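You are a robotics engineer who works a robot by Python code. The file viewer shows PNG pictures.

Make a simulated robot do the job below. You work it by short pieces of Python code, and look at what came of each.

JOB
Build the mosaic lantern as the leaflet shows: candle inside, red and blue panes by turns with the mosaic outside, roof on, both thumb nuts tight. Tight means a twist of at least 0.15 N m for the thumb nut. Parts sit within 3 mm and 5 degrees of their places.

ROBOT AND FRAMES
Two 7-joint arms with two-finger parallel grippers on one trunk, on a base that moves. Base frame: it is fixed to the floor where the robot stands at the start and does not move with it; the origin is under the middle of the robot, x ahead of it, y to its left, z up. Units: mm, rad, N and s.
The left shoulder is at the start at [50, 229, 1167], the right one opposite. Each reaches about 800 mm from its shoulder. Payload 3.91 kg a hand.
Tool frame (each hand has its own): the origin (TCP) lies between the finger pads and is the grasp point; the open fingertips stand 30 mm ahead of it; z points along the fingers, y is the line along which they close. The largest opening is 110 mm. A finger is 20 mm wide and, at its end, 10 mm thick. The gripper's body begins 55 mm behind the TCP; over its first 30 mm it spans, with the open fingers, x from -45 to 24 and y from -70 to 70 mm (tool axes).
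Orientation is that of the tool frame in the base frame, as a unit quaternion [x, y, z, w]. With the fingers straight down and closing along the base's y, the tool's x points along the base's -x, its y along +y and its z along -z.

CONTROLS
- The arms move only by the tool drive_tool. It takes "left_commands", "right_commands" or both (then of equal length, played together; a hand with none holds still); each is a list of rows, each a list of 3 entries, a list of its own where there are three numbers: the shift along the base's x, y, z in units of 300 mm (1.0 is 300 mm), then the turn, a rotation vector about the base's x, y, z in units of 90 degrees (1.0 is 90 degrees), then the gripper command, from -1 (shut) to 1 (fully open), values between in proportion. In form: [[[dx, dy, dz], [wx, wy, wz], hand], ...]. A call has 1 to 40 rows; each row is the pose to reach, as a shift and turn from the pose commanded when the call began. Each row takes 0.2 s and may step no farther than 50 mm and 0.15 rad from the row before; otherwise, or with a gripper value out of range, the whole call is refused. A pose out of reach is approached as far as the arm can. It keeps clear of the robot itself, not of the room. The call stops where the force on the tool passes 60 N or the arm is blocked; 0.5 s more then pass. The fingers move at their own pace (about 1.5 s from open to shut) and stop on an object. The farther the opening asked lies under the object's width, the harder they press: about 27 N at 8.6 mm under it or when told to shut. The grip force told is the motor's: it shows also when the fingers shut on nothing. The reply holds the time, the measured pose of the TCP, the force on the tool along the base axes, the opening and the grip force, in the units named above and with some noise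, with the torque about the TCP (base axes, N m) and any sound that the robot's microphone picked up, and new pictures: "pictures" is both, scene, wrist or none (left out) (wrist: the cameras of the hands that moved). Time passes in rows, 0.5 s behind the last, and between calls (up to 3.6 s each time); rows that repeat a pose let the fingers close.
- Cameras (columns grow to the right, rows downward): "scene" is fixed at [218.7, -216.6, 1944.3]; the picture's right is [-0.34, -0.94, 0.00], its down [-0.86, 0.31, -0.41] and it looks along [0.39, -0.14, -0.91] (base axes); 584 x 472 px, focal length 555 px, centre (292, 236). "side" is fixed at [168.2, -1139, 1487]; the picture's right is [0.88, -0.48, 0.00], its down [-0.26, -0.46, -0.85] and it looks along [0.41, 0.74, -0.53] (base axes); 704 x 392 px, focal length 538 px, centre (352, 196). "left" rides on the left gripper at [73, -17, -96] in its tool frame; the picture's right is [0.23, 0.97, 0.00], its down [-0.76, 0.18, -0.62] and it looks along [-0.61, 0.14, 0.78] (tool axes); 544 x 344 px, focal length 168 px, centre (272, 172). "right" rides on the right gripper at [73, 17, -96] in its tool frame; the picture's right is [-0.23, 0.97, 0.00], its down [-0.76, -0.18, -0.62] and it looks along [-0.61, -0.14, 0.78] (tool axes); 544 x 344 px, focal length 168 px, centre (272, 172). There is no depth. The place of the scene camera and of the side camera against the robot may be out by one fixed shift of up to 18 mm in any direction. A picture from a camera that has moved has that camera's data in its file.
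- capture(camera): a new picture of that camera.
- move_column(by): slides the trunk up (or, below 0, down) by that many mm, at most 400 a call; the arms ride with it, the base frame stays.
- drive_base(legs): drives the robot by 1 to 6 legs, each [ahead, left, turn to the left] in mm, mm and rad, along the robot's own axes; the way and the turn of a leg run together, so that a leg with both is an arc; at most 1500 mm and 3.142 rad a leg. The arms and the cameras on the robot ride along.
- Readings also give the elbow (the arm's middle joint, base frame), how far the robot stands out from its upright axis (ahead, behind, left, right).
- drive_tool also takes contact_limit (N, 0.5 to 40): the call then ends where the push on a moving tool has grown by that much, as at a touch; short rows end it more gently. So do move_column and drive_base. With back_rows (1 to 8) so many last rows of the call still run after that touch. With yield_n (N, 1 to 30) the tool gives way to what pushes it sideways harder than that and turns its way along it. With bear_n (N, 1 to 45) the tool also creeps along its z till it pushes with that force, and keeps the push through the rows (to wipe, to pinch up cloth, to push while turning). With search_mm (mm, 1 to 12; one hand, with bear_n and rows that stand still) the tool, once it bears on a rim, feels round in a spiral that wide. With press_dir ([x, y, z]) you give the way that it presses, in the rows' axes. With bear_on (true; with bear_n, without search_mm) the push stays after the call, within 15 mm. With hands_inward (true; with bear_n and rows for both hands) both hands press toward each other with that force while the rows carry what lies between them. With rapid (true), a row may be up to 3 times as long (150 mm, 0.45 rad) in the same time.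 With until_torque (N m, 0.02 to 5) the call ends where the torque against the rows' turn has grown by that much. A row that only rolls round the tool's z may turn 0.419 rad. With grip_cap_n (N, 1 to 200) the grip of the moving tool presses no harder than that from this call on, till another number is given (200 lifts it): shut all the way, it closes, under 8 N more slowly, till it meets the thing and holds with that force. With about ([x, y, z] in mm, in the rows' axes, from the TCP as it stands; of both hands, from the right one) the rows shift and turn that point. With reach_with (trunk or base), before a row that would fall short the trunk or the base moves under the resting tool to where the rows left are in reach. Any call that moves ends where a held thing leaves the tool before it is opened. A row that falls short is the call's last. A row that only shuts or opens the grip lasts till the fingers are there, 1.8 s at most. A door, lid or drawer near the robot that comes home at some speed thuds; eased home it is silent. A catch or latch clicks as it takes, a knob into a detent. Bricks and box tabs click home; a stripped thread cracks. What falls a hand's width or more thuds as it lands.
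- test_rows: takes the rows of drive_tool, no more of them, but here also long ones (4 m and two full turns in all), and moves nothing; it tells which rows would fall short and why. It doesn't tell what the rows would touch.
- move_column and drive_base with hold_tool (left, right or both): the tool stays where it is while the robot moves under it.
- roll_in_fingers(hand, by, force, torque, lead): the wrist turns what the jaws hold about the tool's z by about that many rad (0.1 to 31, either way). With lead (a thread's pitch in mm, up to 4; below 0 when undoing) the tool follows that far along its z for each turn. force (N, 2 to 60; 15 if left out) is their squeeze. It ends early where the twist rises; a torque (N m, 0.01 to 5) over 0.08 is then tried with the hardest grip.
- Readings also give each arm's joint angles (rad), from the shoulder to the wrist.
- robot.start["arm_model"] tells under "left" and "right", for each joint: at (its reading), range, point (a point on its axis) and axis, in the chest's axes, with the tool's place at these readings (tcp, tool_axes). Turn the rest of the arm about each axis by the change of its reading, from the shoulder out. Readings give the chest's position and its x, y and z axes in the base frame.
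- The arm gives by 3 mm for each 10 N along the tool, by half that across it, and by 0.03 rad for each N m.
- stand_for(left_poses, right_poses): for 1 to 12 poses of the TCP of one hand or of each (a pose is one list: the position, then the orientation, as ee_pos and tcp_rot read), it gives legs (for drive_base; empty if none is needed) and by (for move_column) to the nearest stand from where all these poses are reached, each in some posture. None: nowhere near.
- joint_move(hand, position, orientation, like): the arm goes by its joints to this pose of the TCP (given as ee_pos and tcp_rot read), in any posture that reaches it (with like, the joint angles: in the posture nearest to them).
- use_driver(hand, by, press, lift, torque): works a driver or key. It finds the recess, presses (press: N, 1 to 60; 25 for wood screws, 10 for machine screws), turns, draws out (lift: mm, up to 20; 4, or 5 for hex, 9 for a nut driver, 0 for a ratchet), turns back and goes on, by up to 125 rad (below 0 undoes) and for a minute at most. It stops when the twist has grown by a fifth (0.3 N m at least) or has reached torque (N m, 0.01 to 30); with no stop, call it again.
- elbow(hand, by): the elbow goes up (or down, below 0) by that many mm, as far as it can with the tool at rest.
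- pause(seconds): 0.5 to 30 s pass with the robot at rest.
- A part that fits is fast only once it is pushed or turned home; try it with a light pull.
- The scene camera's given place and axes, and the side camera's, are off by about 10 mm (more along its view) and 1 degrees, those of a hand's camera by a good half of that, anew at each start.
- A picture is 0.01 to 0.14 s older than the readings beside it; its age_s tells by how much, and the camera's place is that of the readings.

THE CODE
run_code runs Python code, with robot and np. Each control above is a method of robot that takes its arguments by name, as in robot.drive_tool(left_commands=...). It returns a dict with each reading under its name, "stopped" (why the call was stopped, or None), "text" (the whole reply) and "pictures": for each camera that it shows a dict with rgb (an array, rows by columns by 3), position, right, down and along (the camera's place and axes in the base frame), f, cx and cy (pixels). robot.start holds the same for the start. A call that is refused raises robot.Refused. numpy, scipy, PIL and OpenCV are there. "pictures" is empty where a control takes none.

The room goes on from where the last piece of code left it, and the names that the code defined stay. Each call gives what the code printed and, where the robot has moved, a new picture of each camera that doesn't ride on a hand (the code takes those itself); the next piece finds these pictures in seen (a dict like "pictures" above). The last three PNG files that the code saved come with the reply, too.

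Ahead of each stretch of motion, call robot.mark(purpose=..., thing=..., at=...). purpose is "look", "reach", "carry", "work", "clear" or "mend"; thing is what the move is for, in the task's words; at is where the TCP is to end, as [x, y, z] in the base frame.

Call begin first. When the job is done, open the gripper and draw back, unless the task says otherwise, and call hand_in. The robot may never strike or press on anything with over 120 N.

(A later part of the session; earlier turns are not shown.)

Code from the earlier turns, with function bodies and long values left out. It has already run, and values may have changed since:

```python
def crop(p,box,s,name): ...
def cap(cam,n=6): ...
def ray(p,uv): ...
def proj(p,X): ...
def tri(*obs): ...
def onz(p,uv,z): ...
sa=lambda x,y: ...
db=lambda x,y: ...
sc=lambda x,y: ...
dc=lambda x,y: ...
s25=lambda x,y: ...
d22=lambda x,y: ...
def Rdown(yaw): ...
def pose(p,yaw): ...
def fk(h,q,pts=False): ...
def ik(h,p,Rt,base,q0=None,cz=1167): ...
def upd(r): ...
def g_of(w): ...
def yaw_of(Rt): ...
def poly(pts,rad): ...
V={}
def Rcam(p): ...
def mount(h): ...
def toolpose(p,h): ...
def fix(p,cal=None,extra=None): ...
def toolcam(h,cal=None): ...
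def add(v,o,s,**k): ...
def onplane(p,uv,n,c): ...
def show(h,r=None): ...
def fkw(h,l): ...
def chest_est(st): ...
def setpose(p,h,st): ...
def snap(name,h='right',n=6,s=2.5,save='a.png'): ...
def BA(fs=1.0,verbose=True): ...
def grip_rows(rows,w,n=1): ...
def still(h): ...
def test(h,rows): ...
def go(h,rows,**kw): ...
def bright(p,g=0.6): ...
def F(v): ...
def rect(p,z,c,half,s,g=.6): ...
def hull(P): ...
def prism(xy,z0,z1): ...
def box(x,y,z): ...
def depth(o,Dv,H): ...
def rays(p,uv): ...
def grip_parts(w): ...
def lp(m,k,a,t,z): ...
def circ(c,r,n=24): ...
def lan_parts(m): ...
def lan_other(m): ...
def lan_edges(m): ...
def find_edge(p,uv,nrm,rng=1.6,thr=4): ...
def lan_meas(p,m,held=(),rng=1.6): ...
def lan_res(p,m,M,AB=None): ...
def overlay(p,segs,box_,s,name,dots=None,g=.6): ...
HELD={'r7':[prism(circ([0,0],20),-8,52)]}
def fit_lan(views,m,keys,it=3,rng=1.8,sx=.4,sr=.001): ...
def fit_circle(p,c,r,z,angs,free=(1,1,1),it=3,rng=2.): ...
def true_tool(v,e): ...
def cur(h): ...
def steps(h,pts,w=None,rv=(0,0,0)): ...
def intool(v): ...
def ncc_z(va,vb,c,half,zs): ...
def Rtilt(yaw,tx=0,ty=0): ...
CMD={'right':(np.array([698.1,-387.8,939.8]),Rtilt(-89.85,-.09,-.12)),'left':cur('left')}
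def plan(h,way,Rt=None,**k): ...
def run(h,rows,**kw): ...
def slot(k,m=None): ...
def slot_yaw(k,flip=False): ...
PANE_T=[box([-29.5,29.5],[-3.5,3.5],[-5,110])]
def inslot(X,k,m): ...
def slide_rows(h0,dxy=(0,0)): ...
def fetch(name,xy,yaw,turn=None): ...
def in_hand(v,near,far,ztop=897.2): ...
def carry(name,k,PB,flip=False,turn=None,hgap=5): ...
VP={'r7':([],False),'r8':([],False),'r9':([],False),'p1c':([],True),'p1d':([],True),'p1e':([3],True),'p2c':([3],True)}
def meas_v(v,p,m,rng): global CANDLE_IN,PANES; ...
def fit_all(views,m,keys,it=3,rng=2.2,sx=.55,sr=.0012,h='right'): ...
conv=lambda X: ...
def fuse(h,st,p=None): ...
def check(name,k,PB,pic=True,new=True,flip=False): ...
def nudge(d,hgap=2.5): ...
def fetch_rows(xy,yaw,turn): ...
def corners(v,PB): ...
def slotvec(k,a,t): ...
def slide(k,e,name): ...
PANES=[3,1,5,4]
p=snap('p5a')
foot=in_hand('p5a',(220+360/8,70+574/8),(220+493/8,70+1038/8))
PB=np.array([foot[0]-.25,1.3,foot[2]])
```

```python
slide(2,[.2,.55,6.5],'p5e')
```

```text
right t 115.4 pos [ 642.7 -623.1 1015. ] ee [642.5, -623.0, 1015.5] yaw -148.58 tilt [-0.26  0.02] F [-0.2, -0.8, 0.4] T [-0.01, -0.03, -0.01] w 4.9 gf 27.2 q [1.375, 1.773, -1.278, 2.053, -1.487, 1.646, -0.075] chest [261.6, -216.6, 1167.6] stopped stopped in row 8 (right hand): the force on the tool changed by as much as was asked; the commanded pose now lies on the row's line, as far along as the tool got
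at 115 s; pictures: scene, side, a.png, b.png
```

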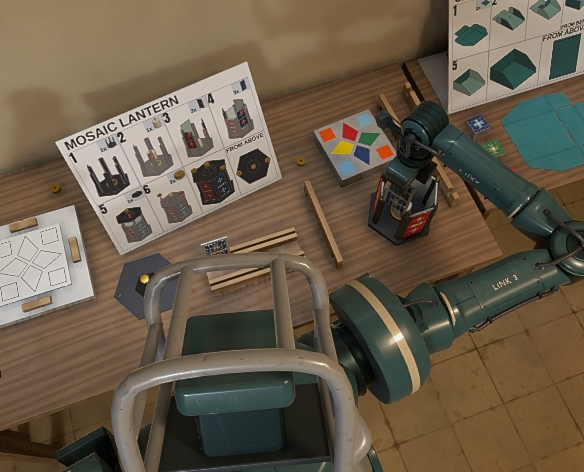

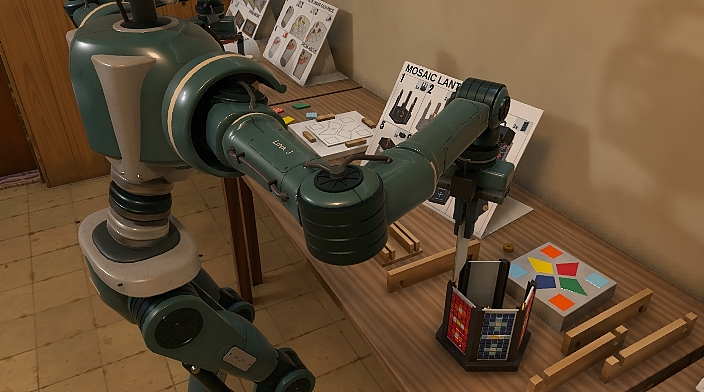

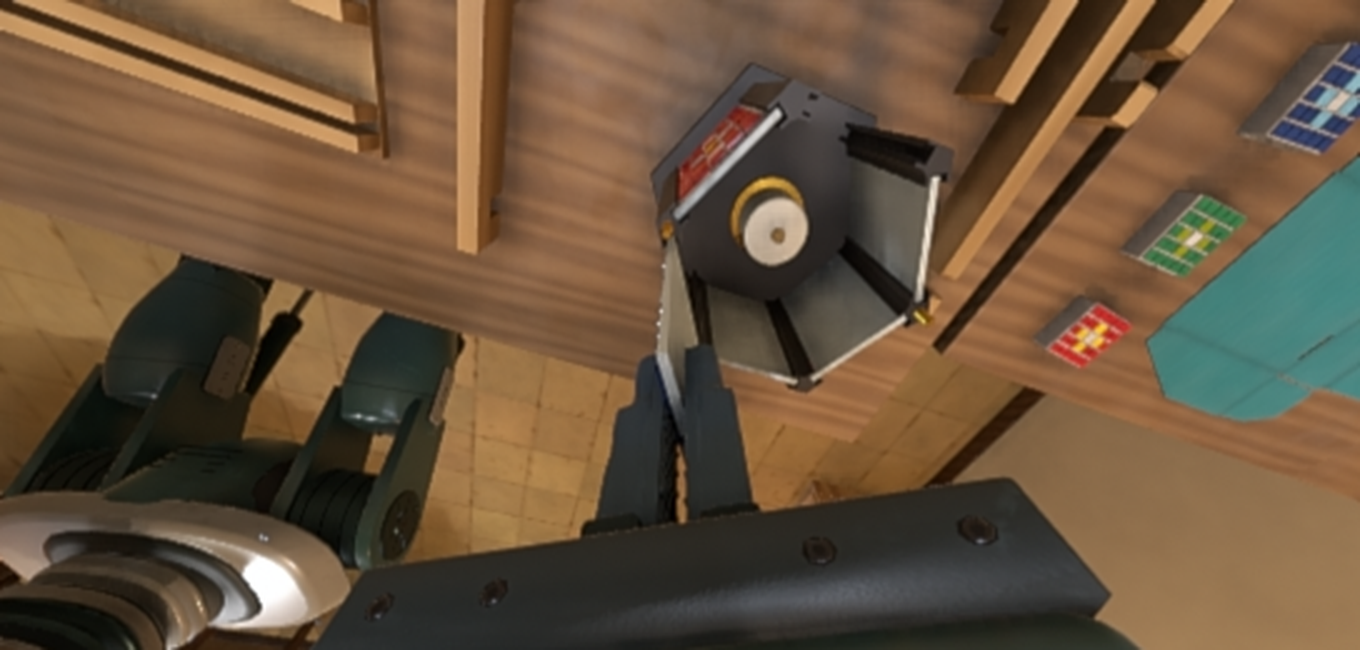

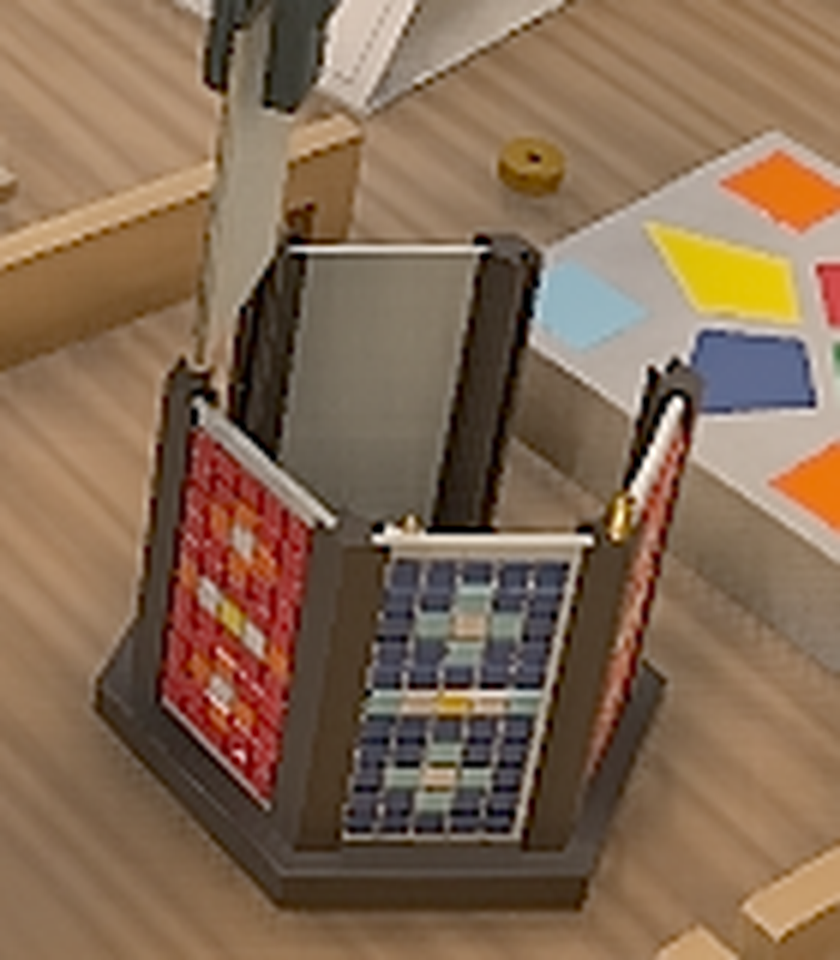

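```python
PB[0]=-1.15; VP['p5e']=(list(PANES),True)
d,e=check('p5e',2,PB,new=False); corners('p5e',PB); print(CMD['right'][0])
Sn=cap('scene',6); crop(bright(Sn),(365,165,425,230),13,'b.png')
```

```text
p5e 54 rms 0.17 [ 0.12 -0.37 -0.58 -0.1   0.29  0.49]
{'bias': (-0.35, 0.14)}
foot in slot (vision) [-0.93 -0.59 -3.47] (readings) [-0.53 -0.75 -2.91] top [ -1.25  -1.05 109.13] yaw off 0.32
corners [12. 16.] foot x -2.13 top x -0.82 PB [ -1.15   1.3  110.25]
[ 642.30460805 -622.49047153 1015.0477625 ]
at 115 s; pictures: a.png, b.png
```

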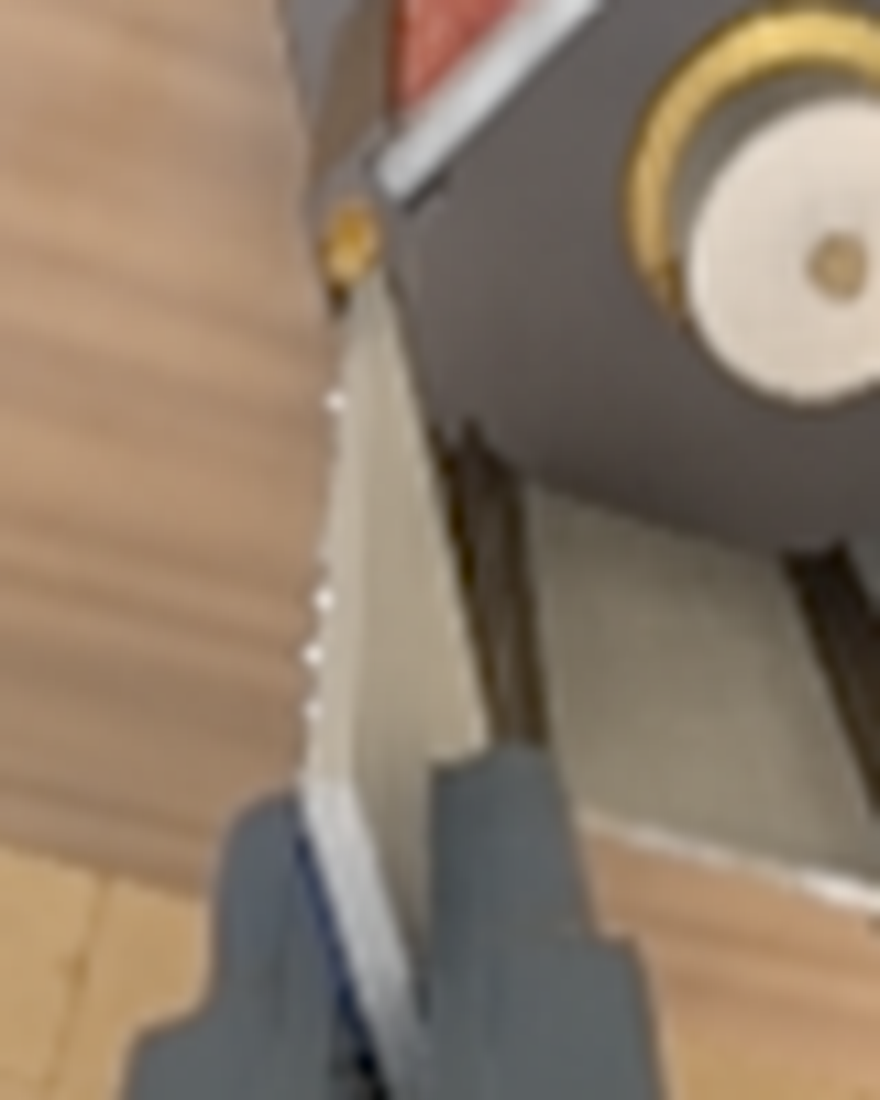

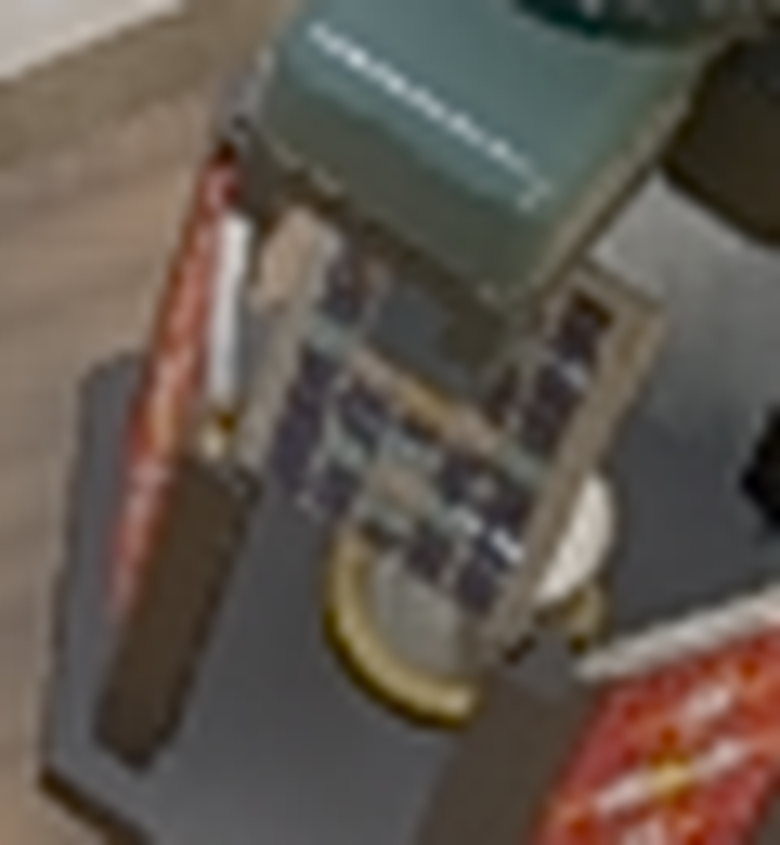

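```python
dxy=slotvec(2,.9,.55)
zs=[.3,1.5,3,5,8,12]+list(np.arange(16.8,101,4.9))+[103,105.5,107.2,108.8,110.4,112,113.5,115]
r=go('right',steps('right',[[dxy[0],dxy[1],-z] for z in zs]),contact_limit=5)
p=snap('p5f'); HELD['p5f']=PANE_T; VP['p5f']=(PANES+[2],True); Dn=cap('side',4); crop(bright(Dn),(420,220,560,380),6,'b.png')
```

```text
right t 116.7 pos [ 641.4 -622.2 1013.8] ee [641.3, -622.5, 1013.6] yaw -148.55 tilt [-0.38  0.05] F [0.5, -0.6, -1.3] T [0.03, 0.0, -0.01] w 4.9 gf 27.0 q [1.372, 1.775, -1.278, 2.058, -1.485, 1.644, -0.073] chest [261.6, -216.6, 1167.6] stopped stopped in row 4 (right hand): the force on the tool changed by as much as was asked; the commanded pose now lies on the row's line, as far along as the tool got
at 117 s; pictures: scene, side, a.png, b.png
```

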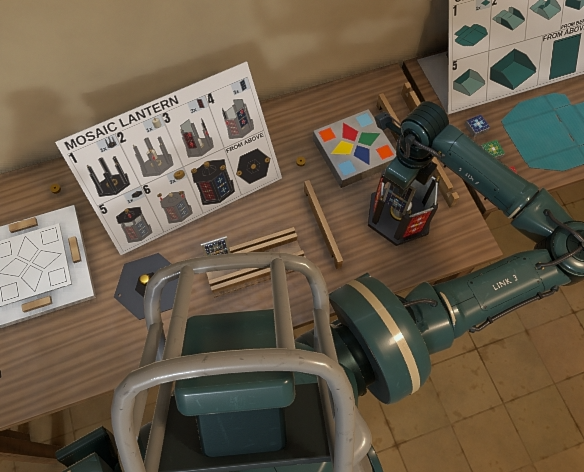

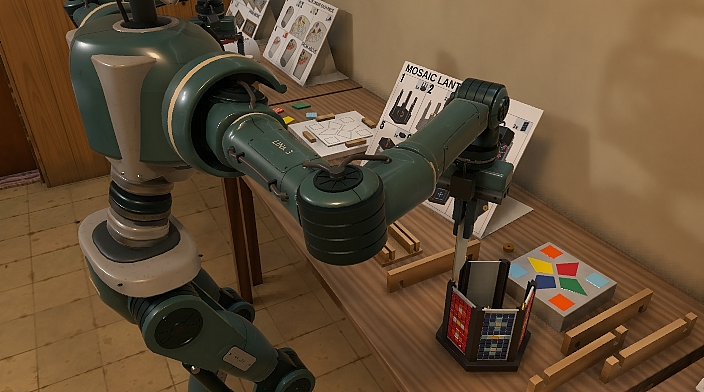

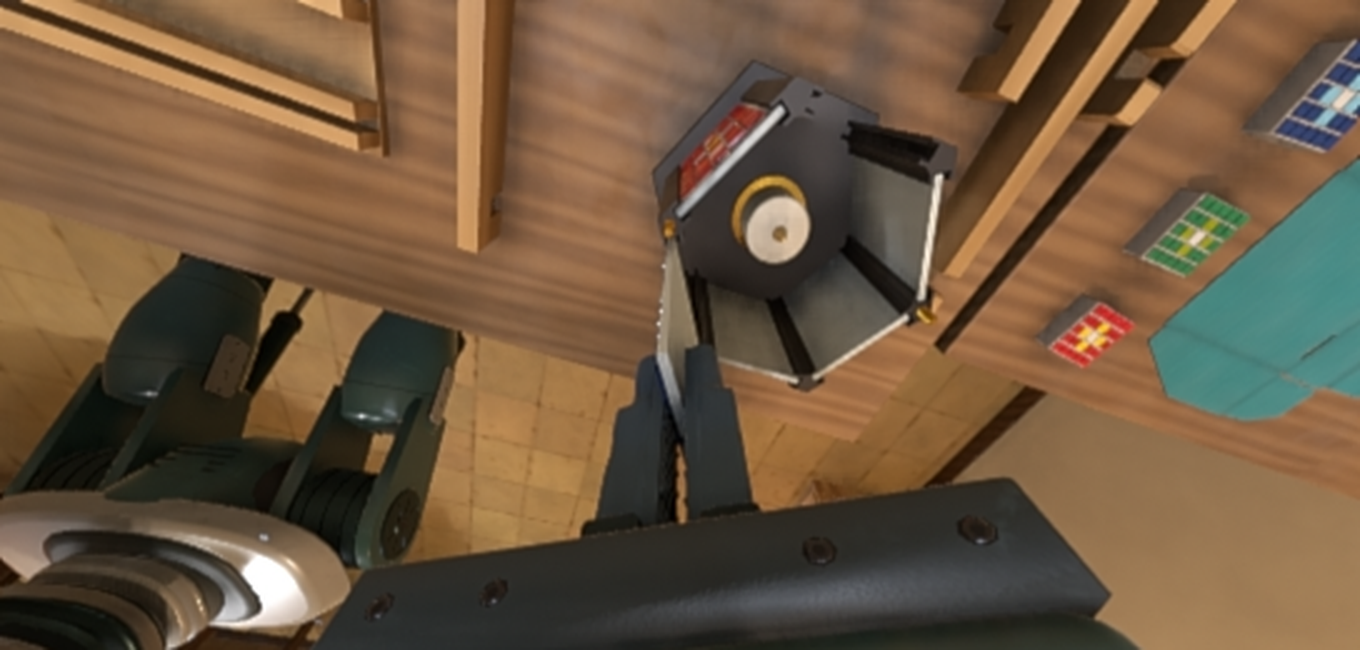

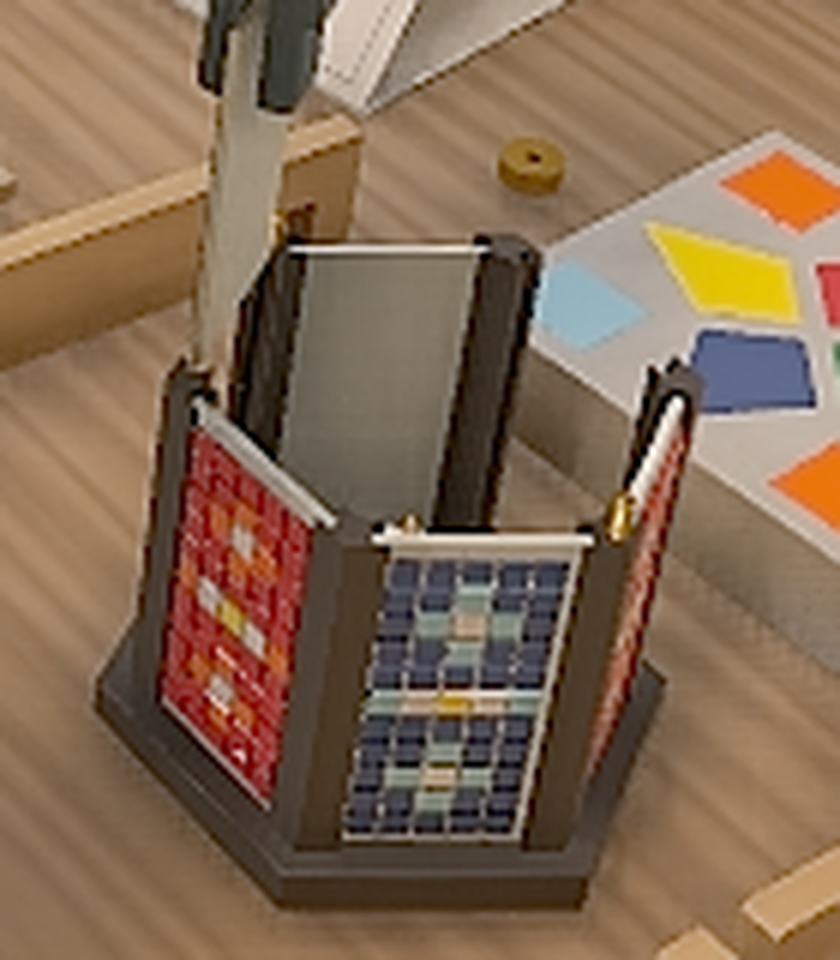

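```python
VP['p5f']=(list(PANES),True)
d,e=check('p5f',2,PB,new=False); corners('p5f',PB); print(CMD['right'][0]); print(r['text'])
# the pane's own plane in the hand, from its long edges, against the earlier panes
def pane_y(v,PB):
    P_=intool(v); out=[]
    for X in ([[PB[0]+x,2.8,PB[2]] for x in(22,15,8,0,-8,-16)],[[PB[0]+28,-.2,z] for z in(100,80,60,40,20,5)]):
        X=np.array(X); uv=proj(P_,X); dv=proj(P_,X+[0,1,0])-uv; s=np.linalg.norm(dv,axis=1); d,g,ok=find_edge(P_,uv,dv/s[:,None],1.5,2); out.append((X[:,1]+d/s).round(1))
    print(v,*out)
for v,pb in (('p1d',[-.2,1.3,109]),('p2d',[-.3,1.3,109.9]),('p4c',[-1.5,1.3,109.5]),('p5c',PB),('p5e',PB),('p5f',PB)): pane_y(v,pb)
Dn=cap('side',8); crop(bright(Dn),(440,245,480,295),20,'b.png')
```

```text
p5f 58 rms 0.22 [ 0.34 -0.9  -0.03 -0.16 -0.06  0.47]
{'bias': (-0.41, 0.12)}
foot in slot (vision) [-0.01  0.23 -4.17] (readings) [ 1.01  0.04 -4.13] top [ -0.46  -0.37 108.43] yaw off 0.36
corners [28. 18.] foot x -1.27 top x -0.83 PB [ -1.15   1.3  110.25]
[ 641.36855483 -622.00436004 1013.8117625 ]
t: 116.7
left_ee_pos: [501.3, 195.4, 1060.1]
left_tcp_rot: [-0.542, 0.84, -0.001, -0.001]
left_wrist_force: [-1.0, 0.4, -1.0]
left_wrist_torque: [0.02, 0.02, 0.07]
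left_width: 110.2
left_grip_force: 0.0
left_joint angles: [2.053, 1.538, -1.751, 2.236, -1.365, 1.798, -1.461]
left_elbow: [236.6, 328.2, 1174.2]
right_ee_pos: [641.3, -622.5, 1013.6]
right_tcp_rot: [0.963, 0.271, -0.003, -0.001]
right_wrist_force: [0.5, -0.6, -1.3]
right_wrist_torque: [0.03, 0.0, -0.01]
right_width: 4.9
right_grip_force: 27.0
right_joint angles: [1.372, 1.775, -1.278, 2.058, -1.485, 1.644, -0.073]
right_elbow: [368.8, -743.1, 1184.0]
right joints allow a turn about the tool's z of: [2.967, -2.793]
trunk travel left (down, up): [-388.0, 115.0]
robot x, y, heading: [264.6, -214.7, 0.185]
stands out: [399.0, 295.0, 601.0, 594.0]
chest position: [261.6, -216.6, 1167.6]
chest axes: [[0.9831, 0.1832, 0.0], [-0.1832, 0.9831, 0.0], [-0.0001, 0.0, 1.0]]
stopped in row 4 (right hand): the force on the tool changed by as much as was asked; the commanded pose now lies on the row's line, as far along as the tool got
p1d [2.8 2.7 2.9 3.2 3.1 3. ] [ 0.  -0.7 -0.2 -0.6 -0.1 -1.1]
p2d [2.5 2.6 2.9 3.1 3.1 3. ] [ 0.  -0.6  0.1 -0.1 -0.1 -0.2]
p4c [2.4 2.6 3.  3.  3.1 3. ] [-0.2  0.  -0.1 -0.6  0.9  0.1]
p5c [2.8 2.8 3.1 3.2 3.1 3.1] [-0.5 -0.5 -0.4 -0.5 -0.4 -0.5]
p5e [2.7 2.7 2.9 3.1 3.  3. ] [-0.4 -0.6 -0.6 -0.5 -0.4 -0.5]
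p5f [2.8 2.7 3.  3.1 3.1 3.1] [-2.1 -0.3 -0.4 -0.5 -0.5 -0.5]
at 117 s; pictures: a.png, b.png
```

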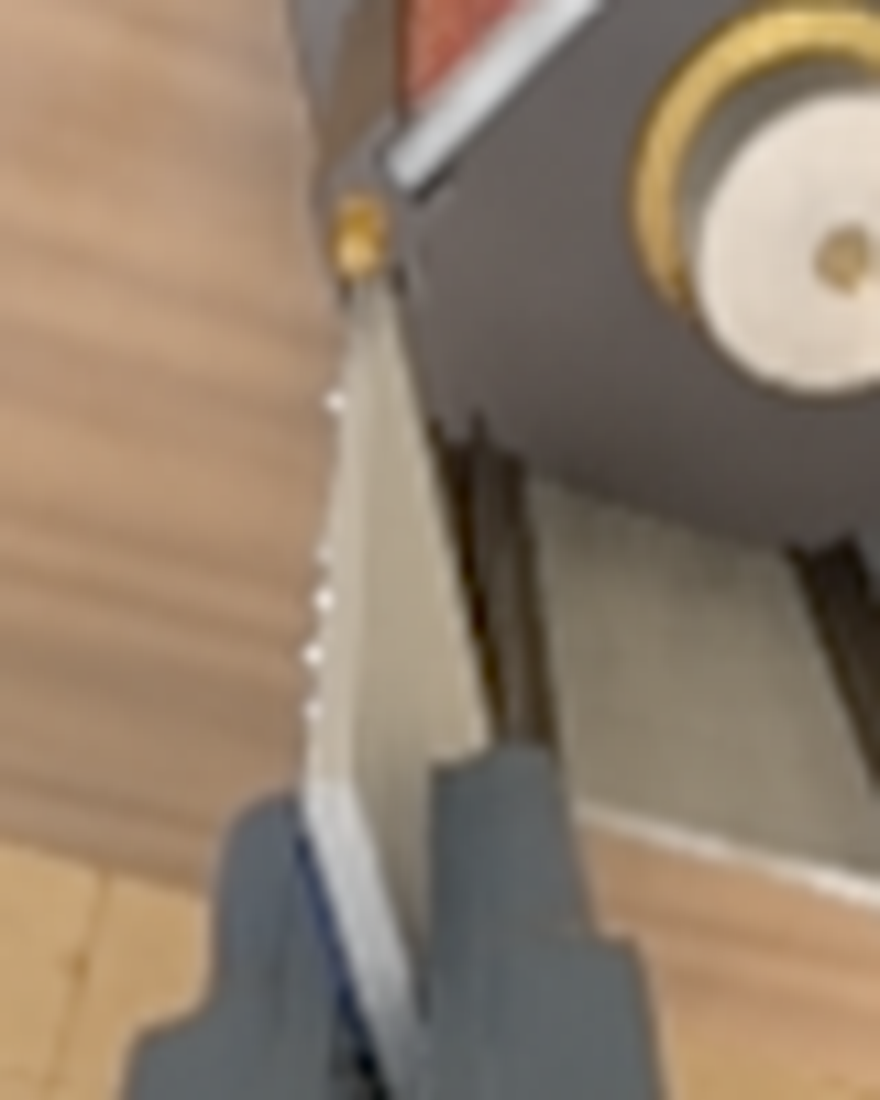

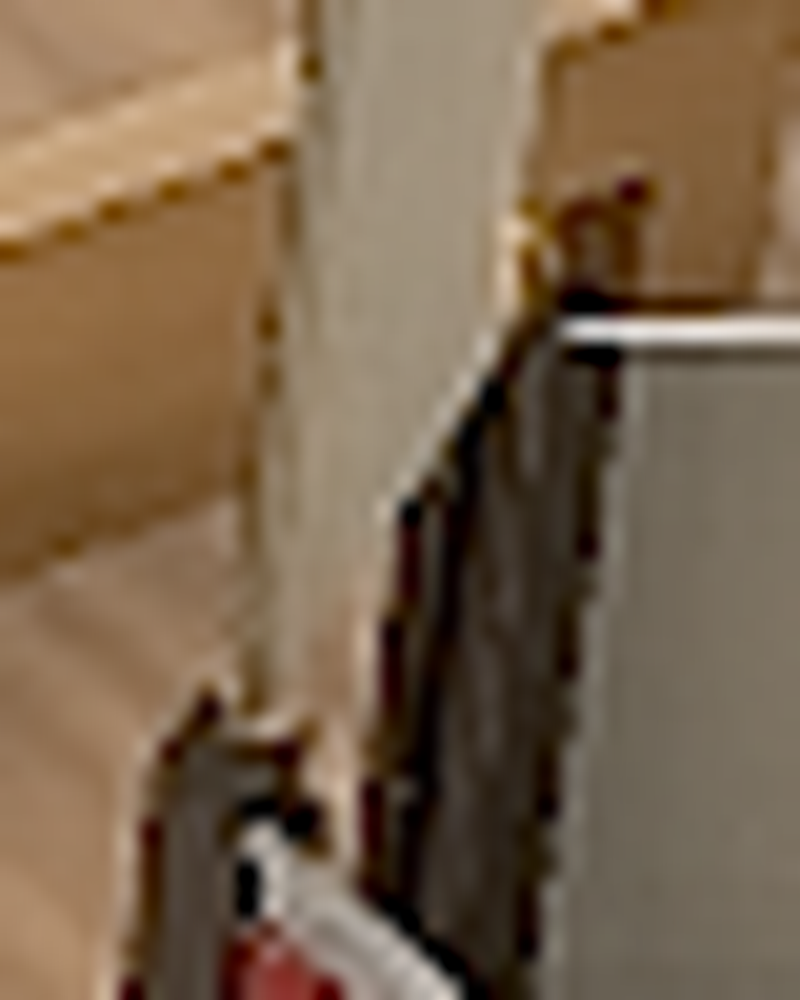

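```python
zs=[1.2,2.7,4.5,7,11]+list(np.arange(15.8,100,4.9))+[102,104.5,106.2,107.8,109.4,111,112.5,114]
r=go('right',steps('right',[[0,0,-z] for z in zs]),contact_limit=6)
p=snap('p5g'); HELD['p5g']=PANE_T; VP['p5g']=(PANES+[2],True); Dn=cap('side',4); crop(bright(Dn),(420,220,560,380),6,'b.png')
```

```text
right t 123.8 pos [ 641.5 -622.4  902.5] ee [641.5, -622.8, 902.2] yaw -148.68 tilt [-0.16  0.02] F [-0.2, -0.8, -0.7] T [-0.03, -0.03, -0.03] w 4.9 gf 27.2 q [1.18, 1.74, -1.484, 2.037, -1.648, 1.278, -0.051] chest [261.6, -216.6, 1167.6] stopped stopped in row 31 (right hand): the force on the tool changed by as much as was asked; the commanded pose now lies on the row's line, as far along as the tool got
at 124 s; pictures: scene, side, a.png, b.png
```

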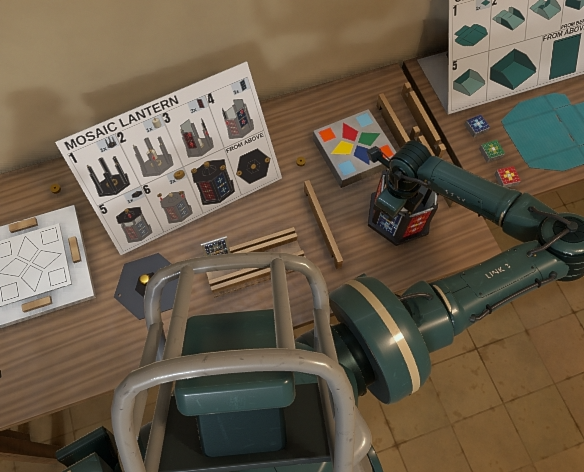

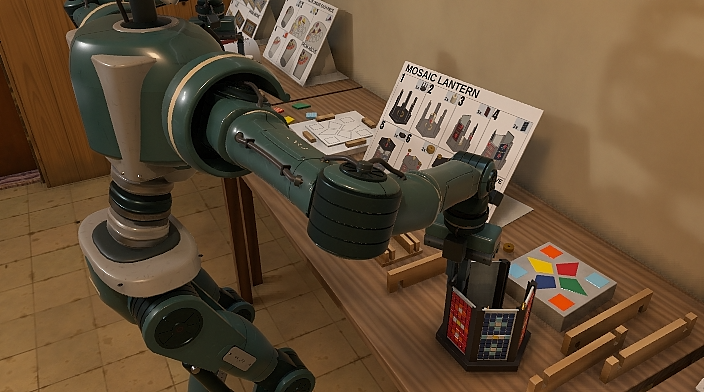

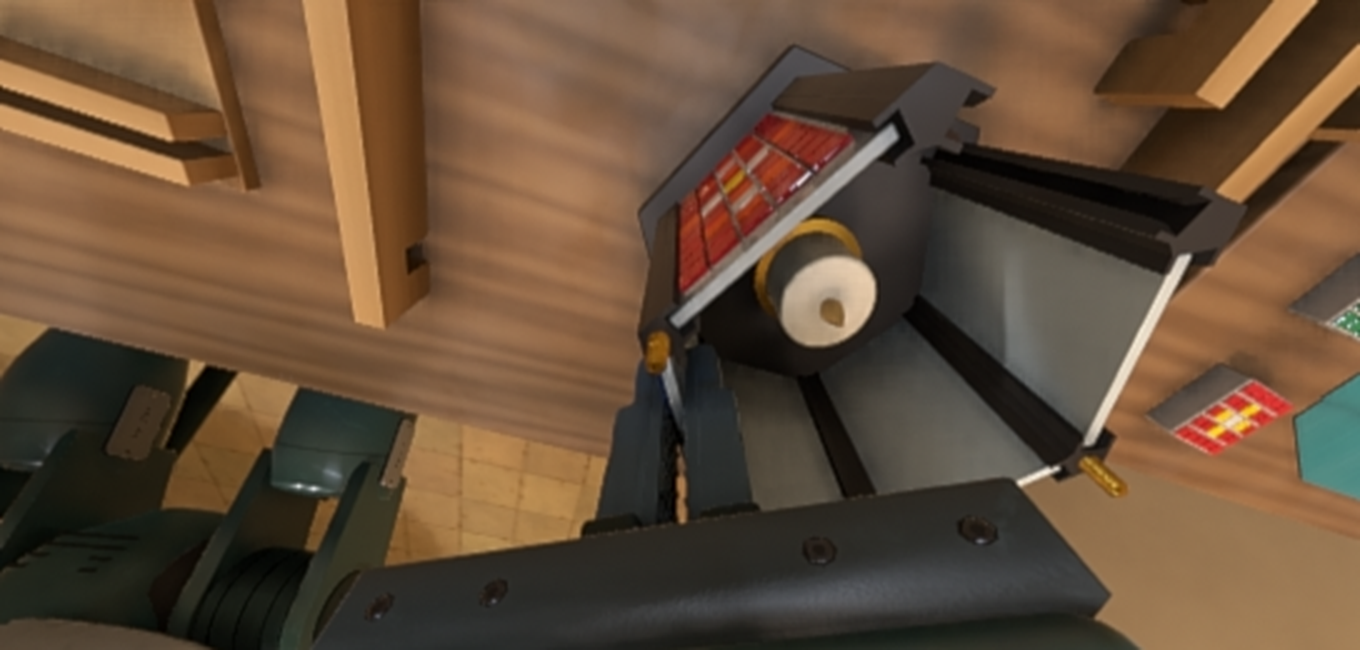

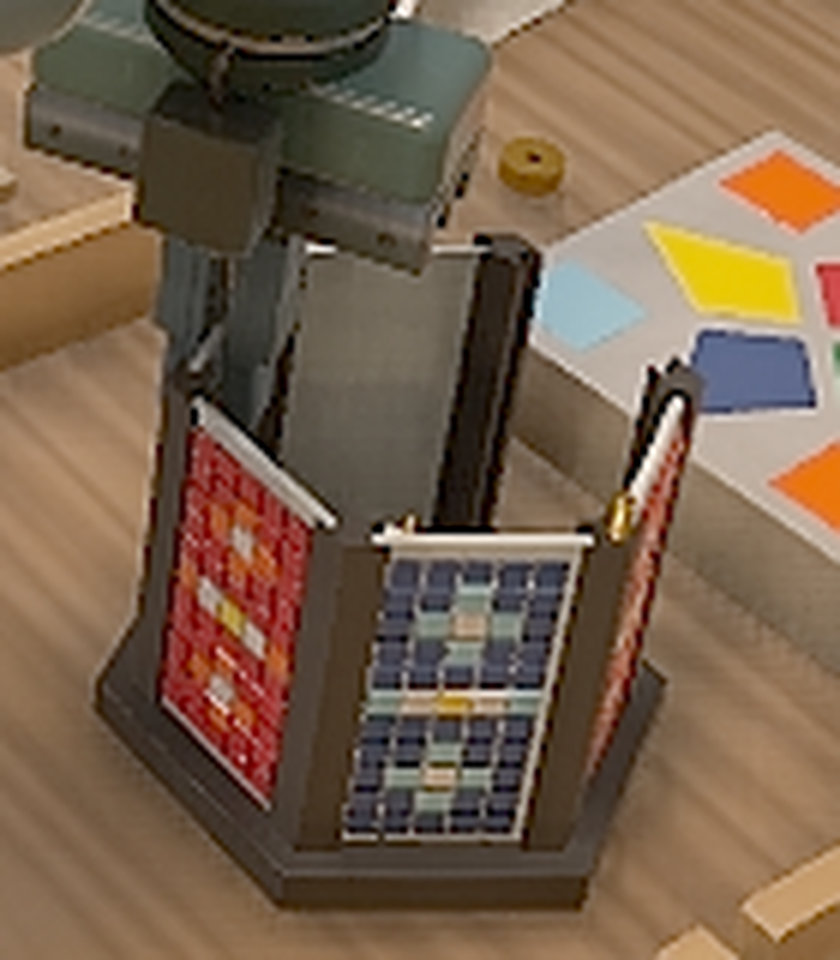

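```python
PANES=[3,1,5,4,2]
fetch('third blue pane',(698.7,-240.9),-90.3,60)
p=snap('p6a'); crop(bright(p),(220,70,340,210),8,'b.png')
```

```text
err [0.12 1.06 0.24] [0.09 0.01 0.22]
right t 124.6 pos [ 641.5 -620.9  902.7] ee [641.4, -621.1, 903.0] yaw -148.61 tilt [-0.16  0.03] F [-0.4, 0.2, 0.2] T [-0.02, -0.04, 0.02] w 23.9 gf 0.0 q [1.18, 1.738, -1.484, 2.039, -1.649, 1.278, -0.049] chest [261.7, -216.6, 1167.7] stopped None
  err [ 0.33 -1.19 -1.27] [ 0.14  0.15 -0.09]
right t 128.6 pos [ 699.  -242.1  892.7] ee [698.9, -242.2, 892.2] yaw -90.39 tilt [-0.15  0.14] F [-0.2, 0.3, 0.9] T [-0.01, 0.0, 0.02] w 23.9 gf 0.0 q [1.262, 0.583, -1.464, 1.829, -1.833, 1.571, -0.147] chest [261.7, -216.6, 1168.0] stopped None
at 129 s; pictures: scene, side, a.png, b.png
```

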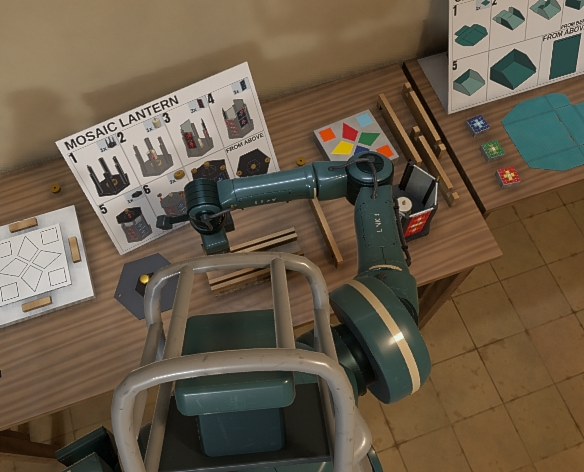

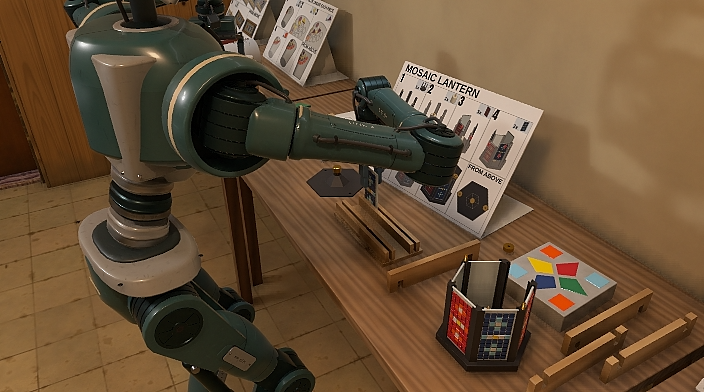

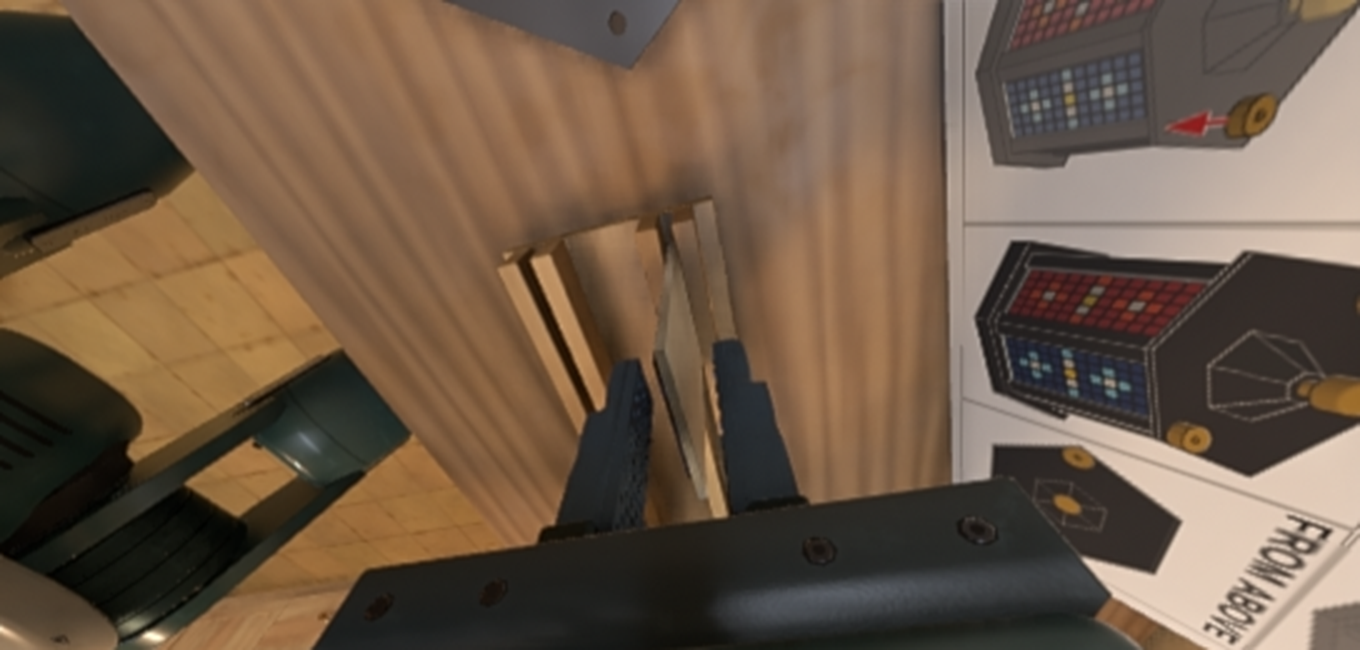

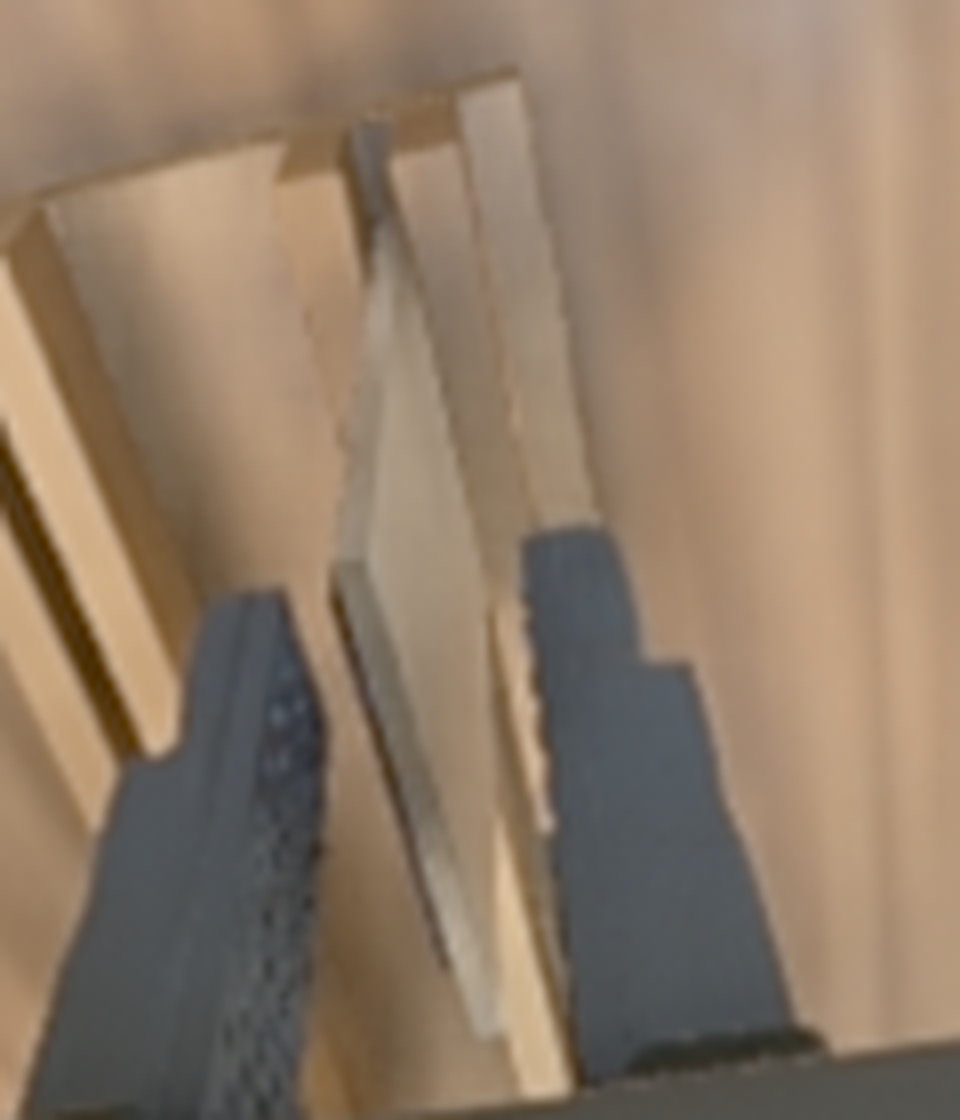

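```python
def lan_meas(p,m,held=(),rng=1.6):
    A,B,K=lan_edges(m); idx=[];tt=[]
    for i in range(len(A)):
        if min((A[i]-p['position'])@p['along'],(B[i]-p['position'])@p['along'])<10: continue
        n=int(np.clip(np.linalg.norm(proj(p,A[i])-proj(p,B[i]))/2,1,40)); idx+=[i]*n; tt+=list((np.arange(n)+.5)/n)
    idx=np.array(idx);tt=np.array(tt); X=A[idx]+(B-A)[idx]*tt[:,None]; uv=proj(p,X)
    d=proj(p,X+(B-A)[idx]*1e-3)-uv; d/=np.linalg.norm(d,axis=1)[:,None]; nr=np.c_[-d[:,1],d[:,0]]
    o=p['position']; dist=np.linalg.norm(X-o,axis=1); Hp=[hull(x) for x in lan_parts(m)]; Ho=[hull(x) for x in lan_other(m)]
    if p['hand'] in('left','right'):
        tcm=toolcam(p['hand']); Rw=Rcam(p)@Rcam(tcm).T; Ho+=[hull((x-tcm['position'])@Rw.T+o) for x in grip_parts(p['w'])+list(held)]
    H,W=p['rgb'].shape[:2]; ok=(uv[:,0]>4)&(uv[:,0]<W-4)&(uv[:,1]>4)&(uv[:,1]<H-4); k=K[idx]
    rad=X-[m['cx'],m['cy'],0]; rad[:,2]=0; inner=(np.linalg.norm(rad,axis=1)<61)&(k==0)
    dp={s:depth(o,rays(p,uv+s*nr),Hp) for s in(-3,-.3,.3,3)}
    for s in(-3,0,3):
        do=depth(o,rays(p,uv+s*nr),Ho); ok&=~np.isfinite(do)|(inner&(do>dist-(0 if s==0 else 25)))
    fa=~np.isfinite(dp[.3])&~np.isfinite(dp[3]); fb=~np.isfinite(dp[-.3])&~np.isfinite(dp[-3])
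    ok&=np.where(k==0,fa^fb,fa&fb)&(k!=1)
    out=np.sign(((proj(p,X+rad*1e-3)-uv)*nr).sum(1)); nr*=np.where(k==0,np.where(fa,1,-1),out)[:,None]
    n3=np.cross((B-A)[idx],[0,0,1]); n3/=np.linalg.norm(n3,axis=1)[:,None]+1e-9
    ok&=~((k==2)&(((o-X)*n3).sum(1)>-3))
    dd,g,o2=find_edge(p,uv[ok],nr[ok],rng); sel=np.where(ok)[0][o2]
    return dict(idx=idx[sel],tt=tt[sel],uv=uv[sel]+nr[sel]*dd[o2,None],nr=nr[sel],g=g[o2],k=k[sel])
foot=in_hand('p6a',(220+347/8,70+562/8),(220+490/8,70+1037/8))
PB=np.array([foot[0]-.1,1.3,foot[2]])
carry('third blue pane',0,PB,turn=-180,hgap=6)
d,e=check('p6c',0,PB); corners('p6c',PB); pane_y('p6c',PB); crop(V['p6c'],(0,0,544,260),2.5,'b.png')
```

```text
corners [ 700.  -213.2  897.2] [ 700.1 -269.2  897.2] width 55.9
top [ 0.92  1.   -4.47] foot [  0.64   1.29 108.13]
  err [ 0.69 -1.16  0.44] [ 0.05 -0.13 -0.01]
right t 129.6 pos [ 699.4 -242.2  894.2] ee [700.0, -242.7, 894.4] yaw -90.33 tilt [0.11 0.07] F [2.6, -0.4, 0.0] T [0.0, -0.18, 0.03] w 4.9 gf 27.2 q [1.264, 0.583, -1.464, 1.833, -1.836, 1.573, -0.145] chest [261.9, -216.6, 1168.0] stopped None
  err [-0.21 -1.02  0.12] [-0.2  -0.23 -0.  ]
right t 136.4 pos [ 730.  -673.5 1021.9] ee [730.3, -673.0, 1022.2] yaw 91.12 tilt [ 0.24 -0.28] F [-0.3, 0.9, -0.2] T [0.01, -0.04, 0.02] w 4.8 gf 26.8 q [1.491, 1.545, -1.351, 1.623, -1.571, 1.707, 1.813] chest [261.6, -216.7, 1167.5] stopped None
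p6c 56 rms 0.18 [-0.41 -0.96 -0.35 -0.38  0.2  -0.02]
{'bias': (-0.18, 0.07)}
foot in slot (vision) [-0.27 -2.44  5.73] (readings) [ 0.21 -1.41  6.12] top [ -0.7   -1.85 118.33] yaw off -0.01
corners [44. 19.] foot x 0.62 top x 1.81 PB [  0.54   1.3  108.13]
p6c [2.9 2.8 3.1 3.2 3.2 3.1] [-0.1 -0.4 -0.6 -0.7 -0.5 -0. ]
at 136 s; pictures: scene, side, a.png, b.png
```

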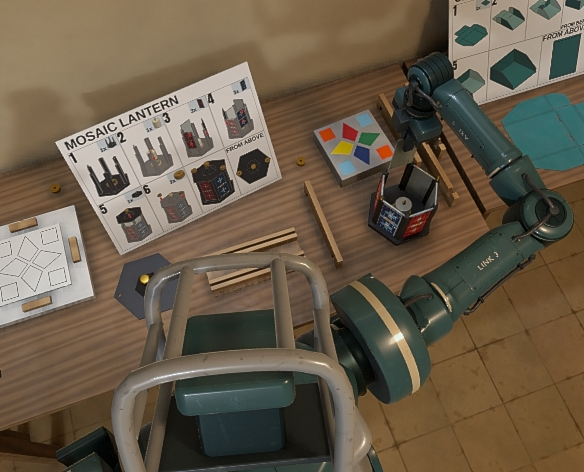

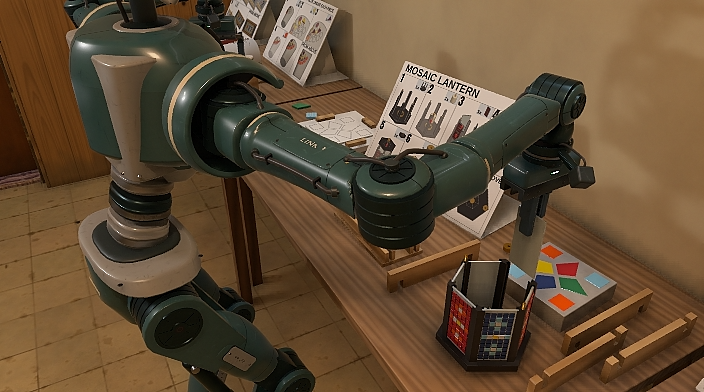

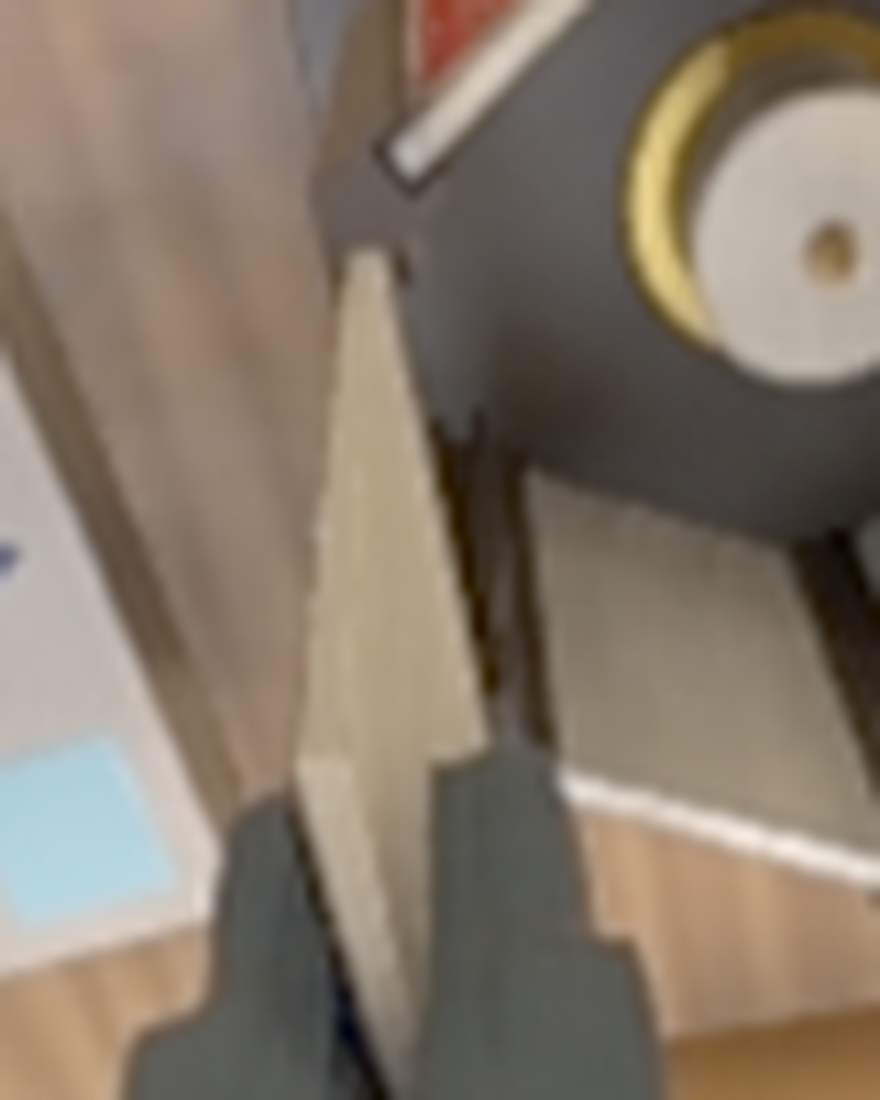

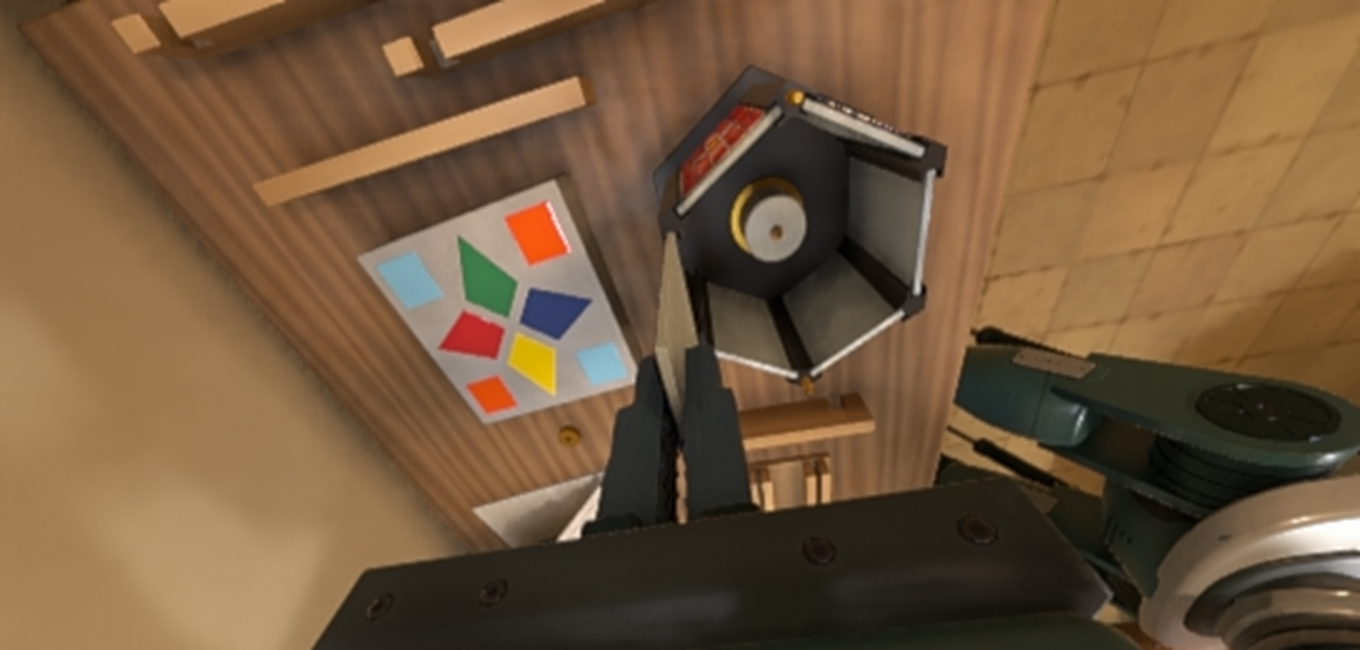

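```python
PB=np.array([.85,1.4,109.2]); d,e=check('p6c',0,PB,new=False)
nudge(d,2.5)
d,e=check('p6d',0,PB); corners('p6d',PB)
```

```text
p6c 56 rms 0.18 [-0.41 -0.96 -0.35 -0.38  0.2  -0.02]
{'bias': (-0.18, 0.07)}
foot in slot (vision) [-0.36 -2.76  4.66] (readings) [ 0.11 -1.73  5.04] top [ -0.79  -2.16 117.25] yaw off -0.01
  err [ 0.42 -0.23 -0.21] [-0.01  0.24 -0.12]
right t 137.2 pos [ 730.9 -670.1 1019.5] ee [731.5, -670.4, 1019.3] yaw 91.01 tilt [-0.2  -0.12] F [-0.2, -0.6, -0.1] T [0.01, -0.03, 0.02] w 4.8 gf 26.7 q [1.487, 1.536, -1.353, 1.623, -1.567, 1.709, 1.824] chest [261.7, -216.6, 1167.5] stopped None
p6d 61 rms 0.18 [-0.27 -0.14 -0.01 -0.11  0.19  0.01]
{'bias': (-0.18, 0.07)}
foot in slot (vision) [-0.06  1.84  2.57] (readings) [0.25 1.99 2.59] top [  0.37   2.07 115.17] yaw off -0.12
corners [32. 18.] foot x 0.36 top x 1.26 PB [  0.85   1.4  109.2 ]
at 137 s; pictures: scene, side, a.png
```

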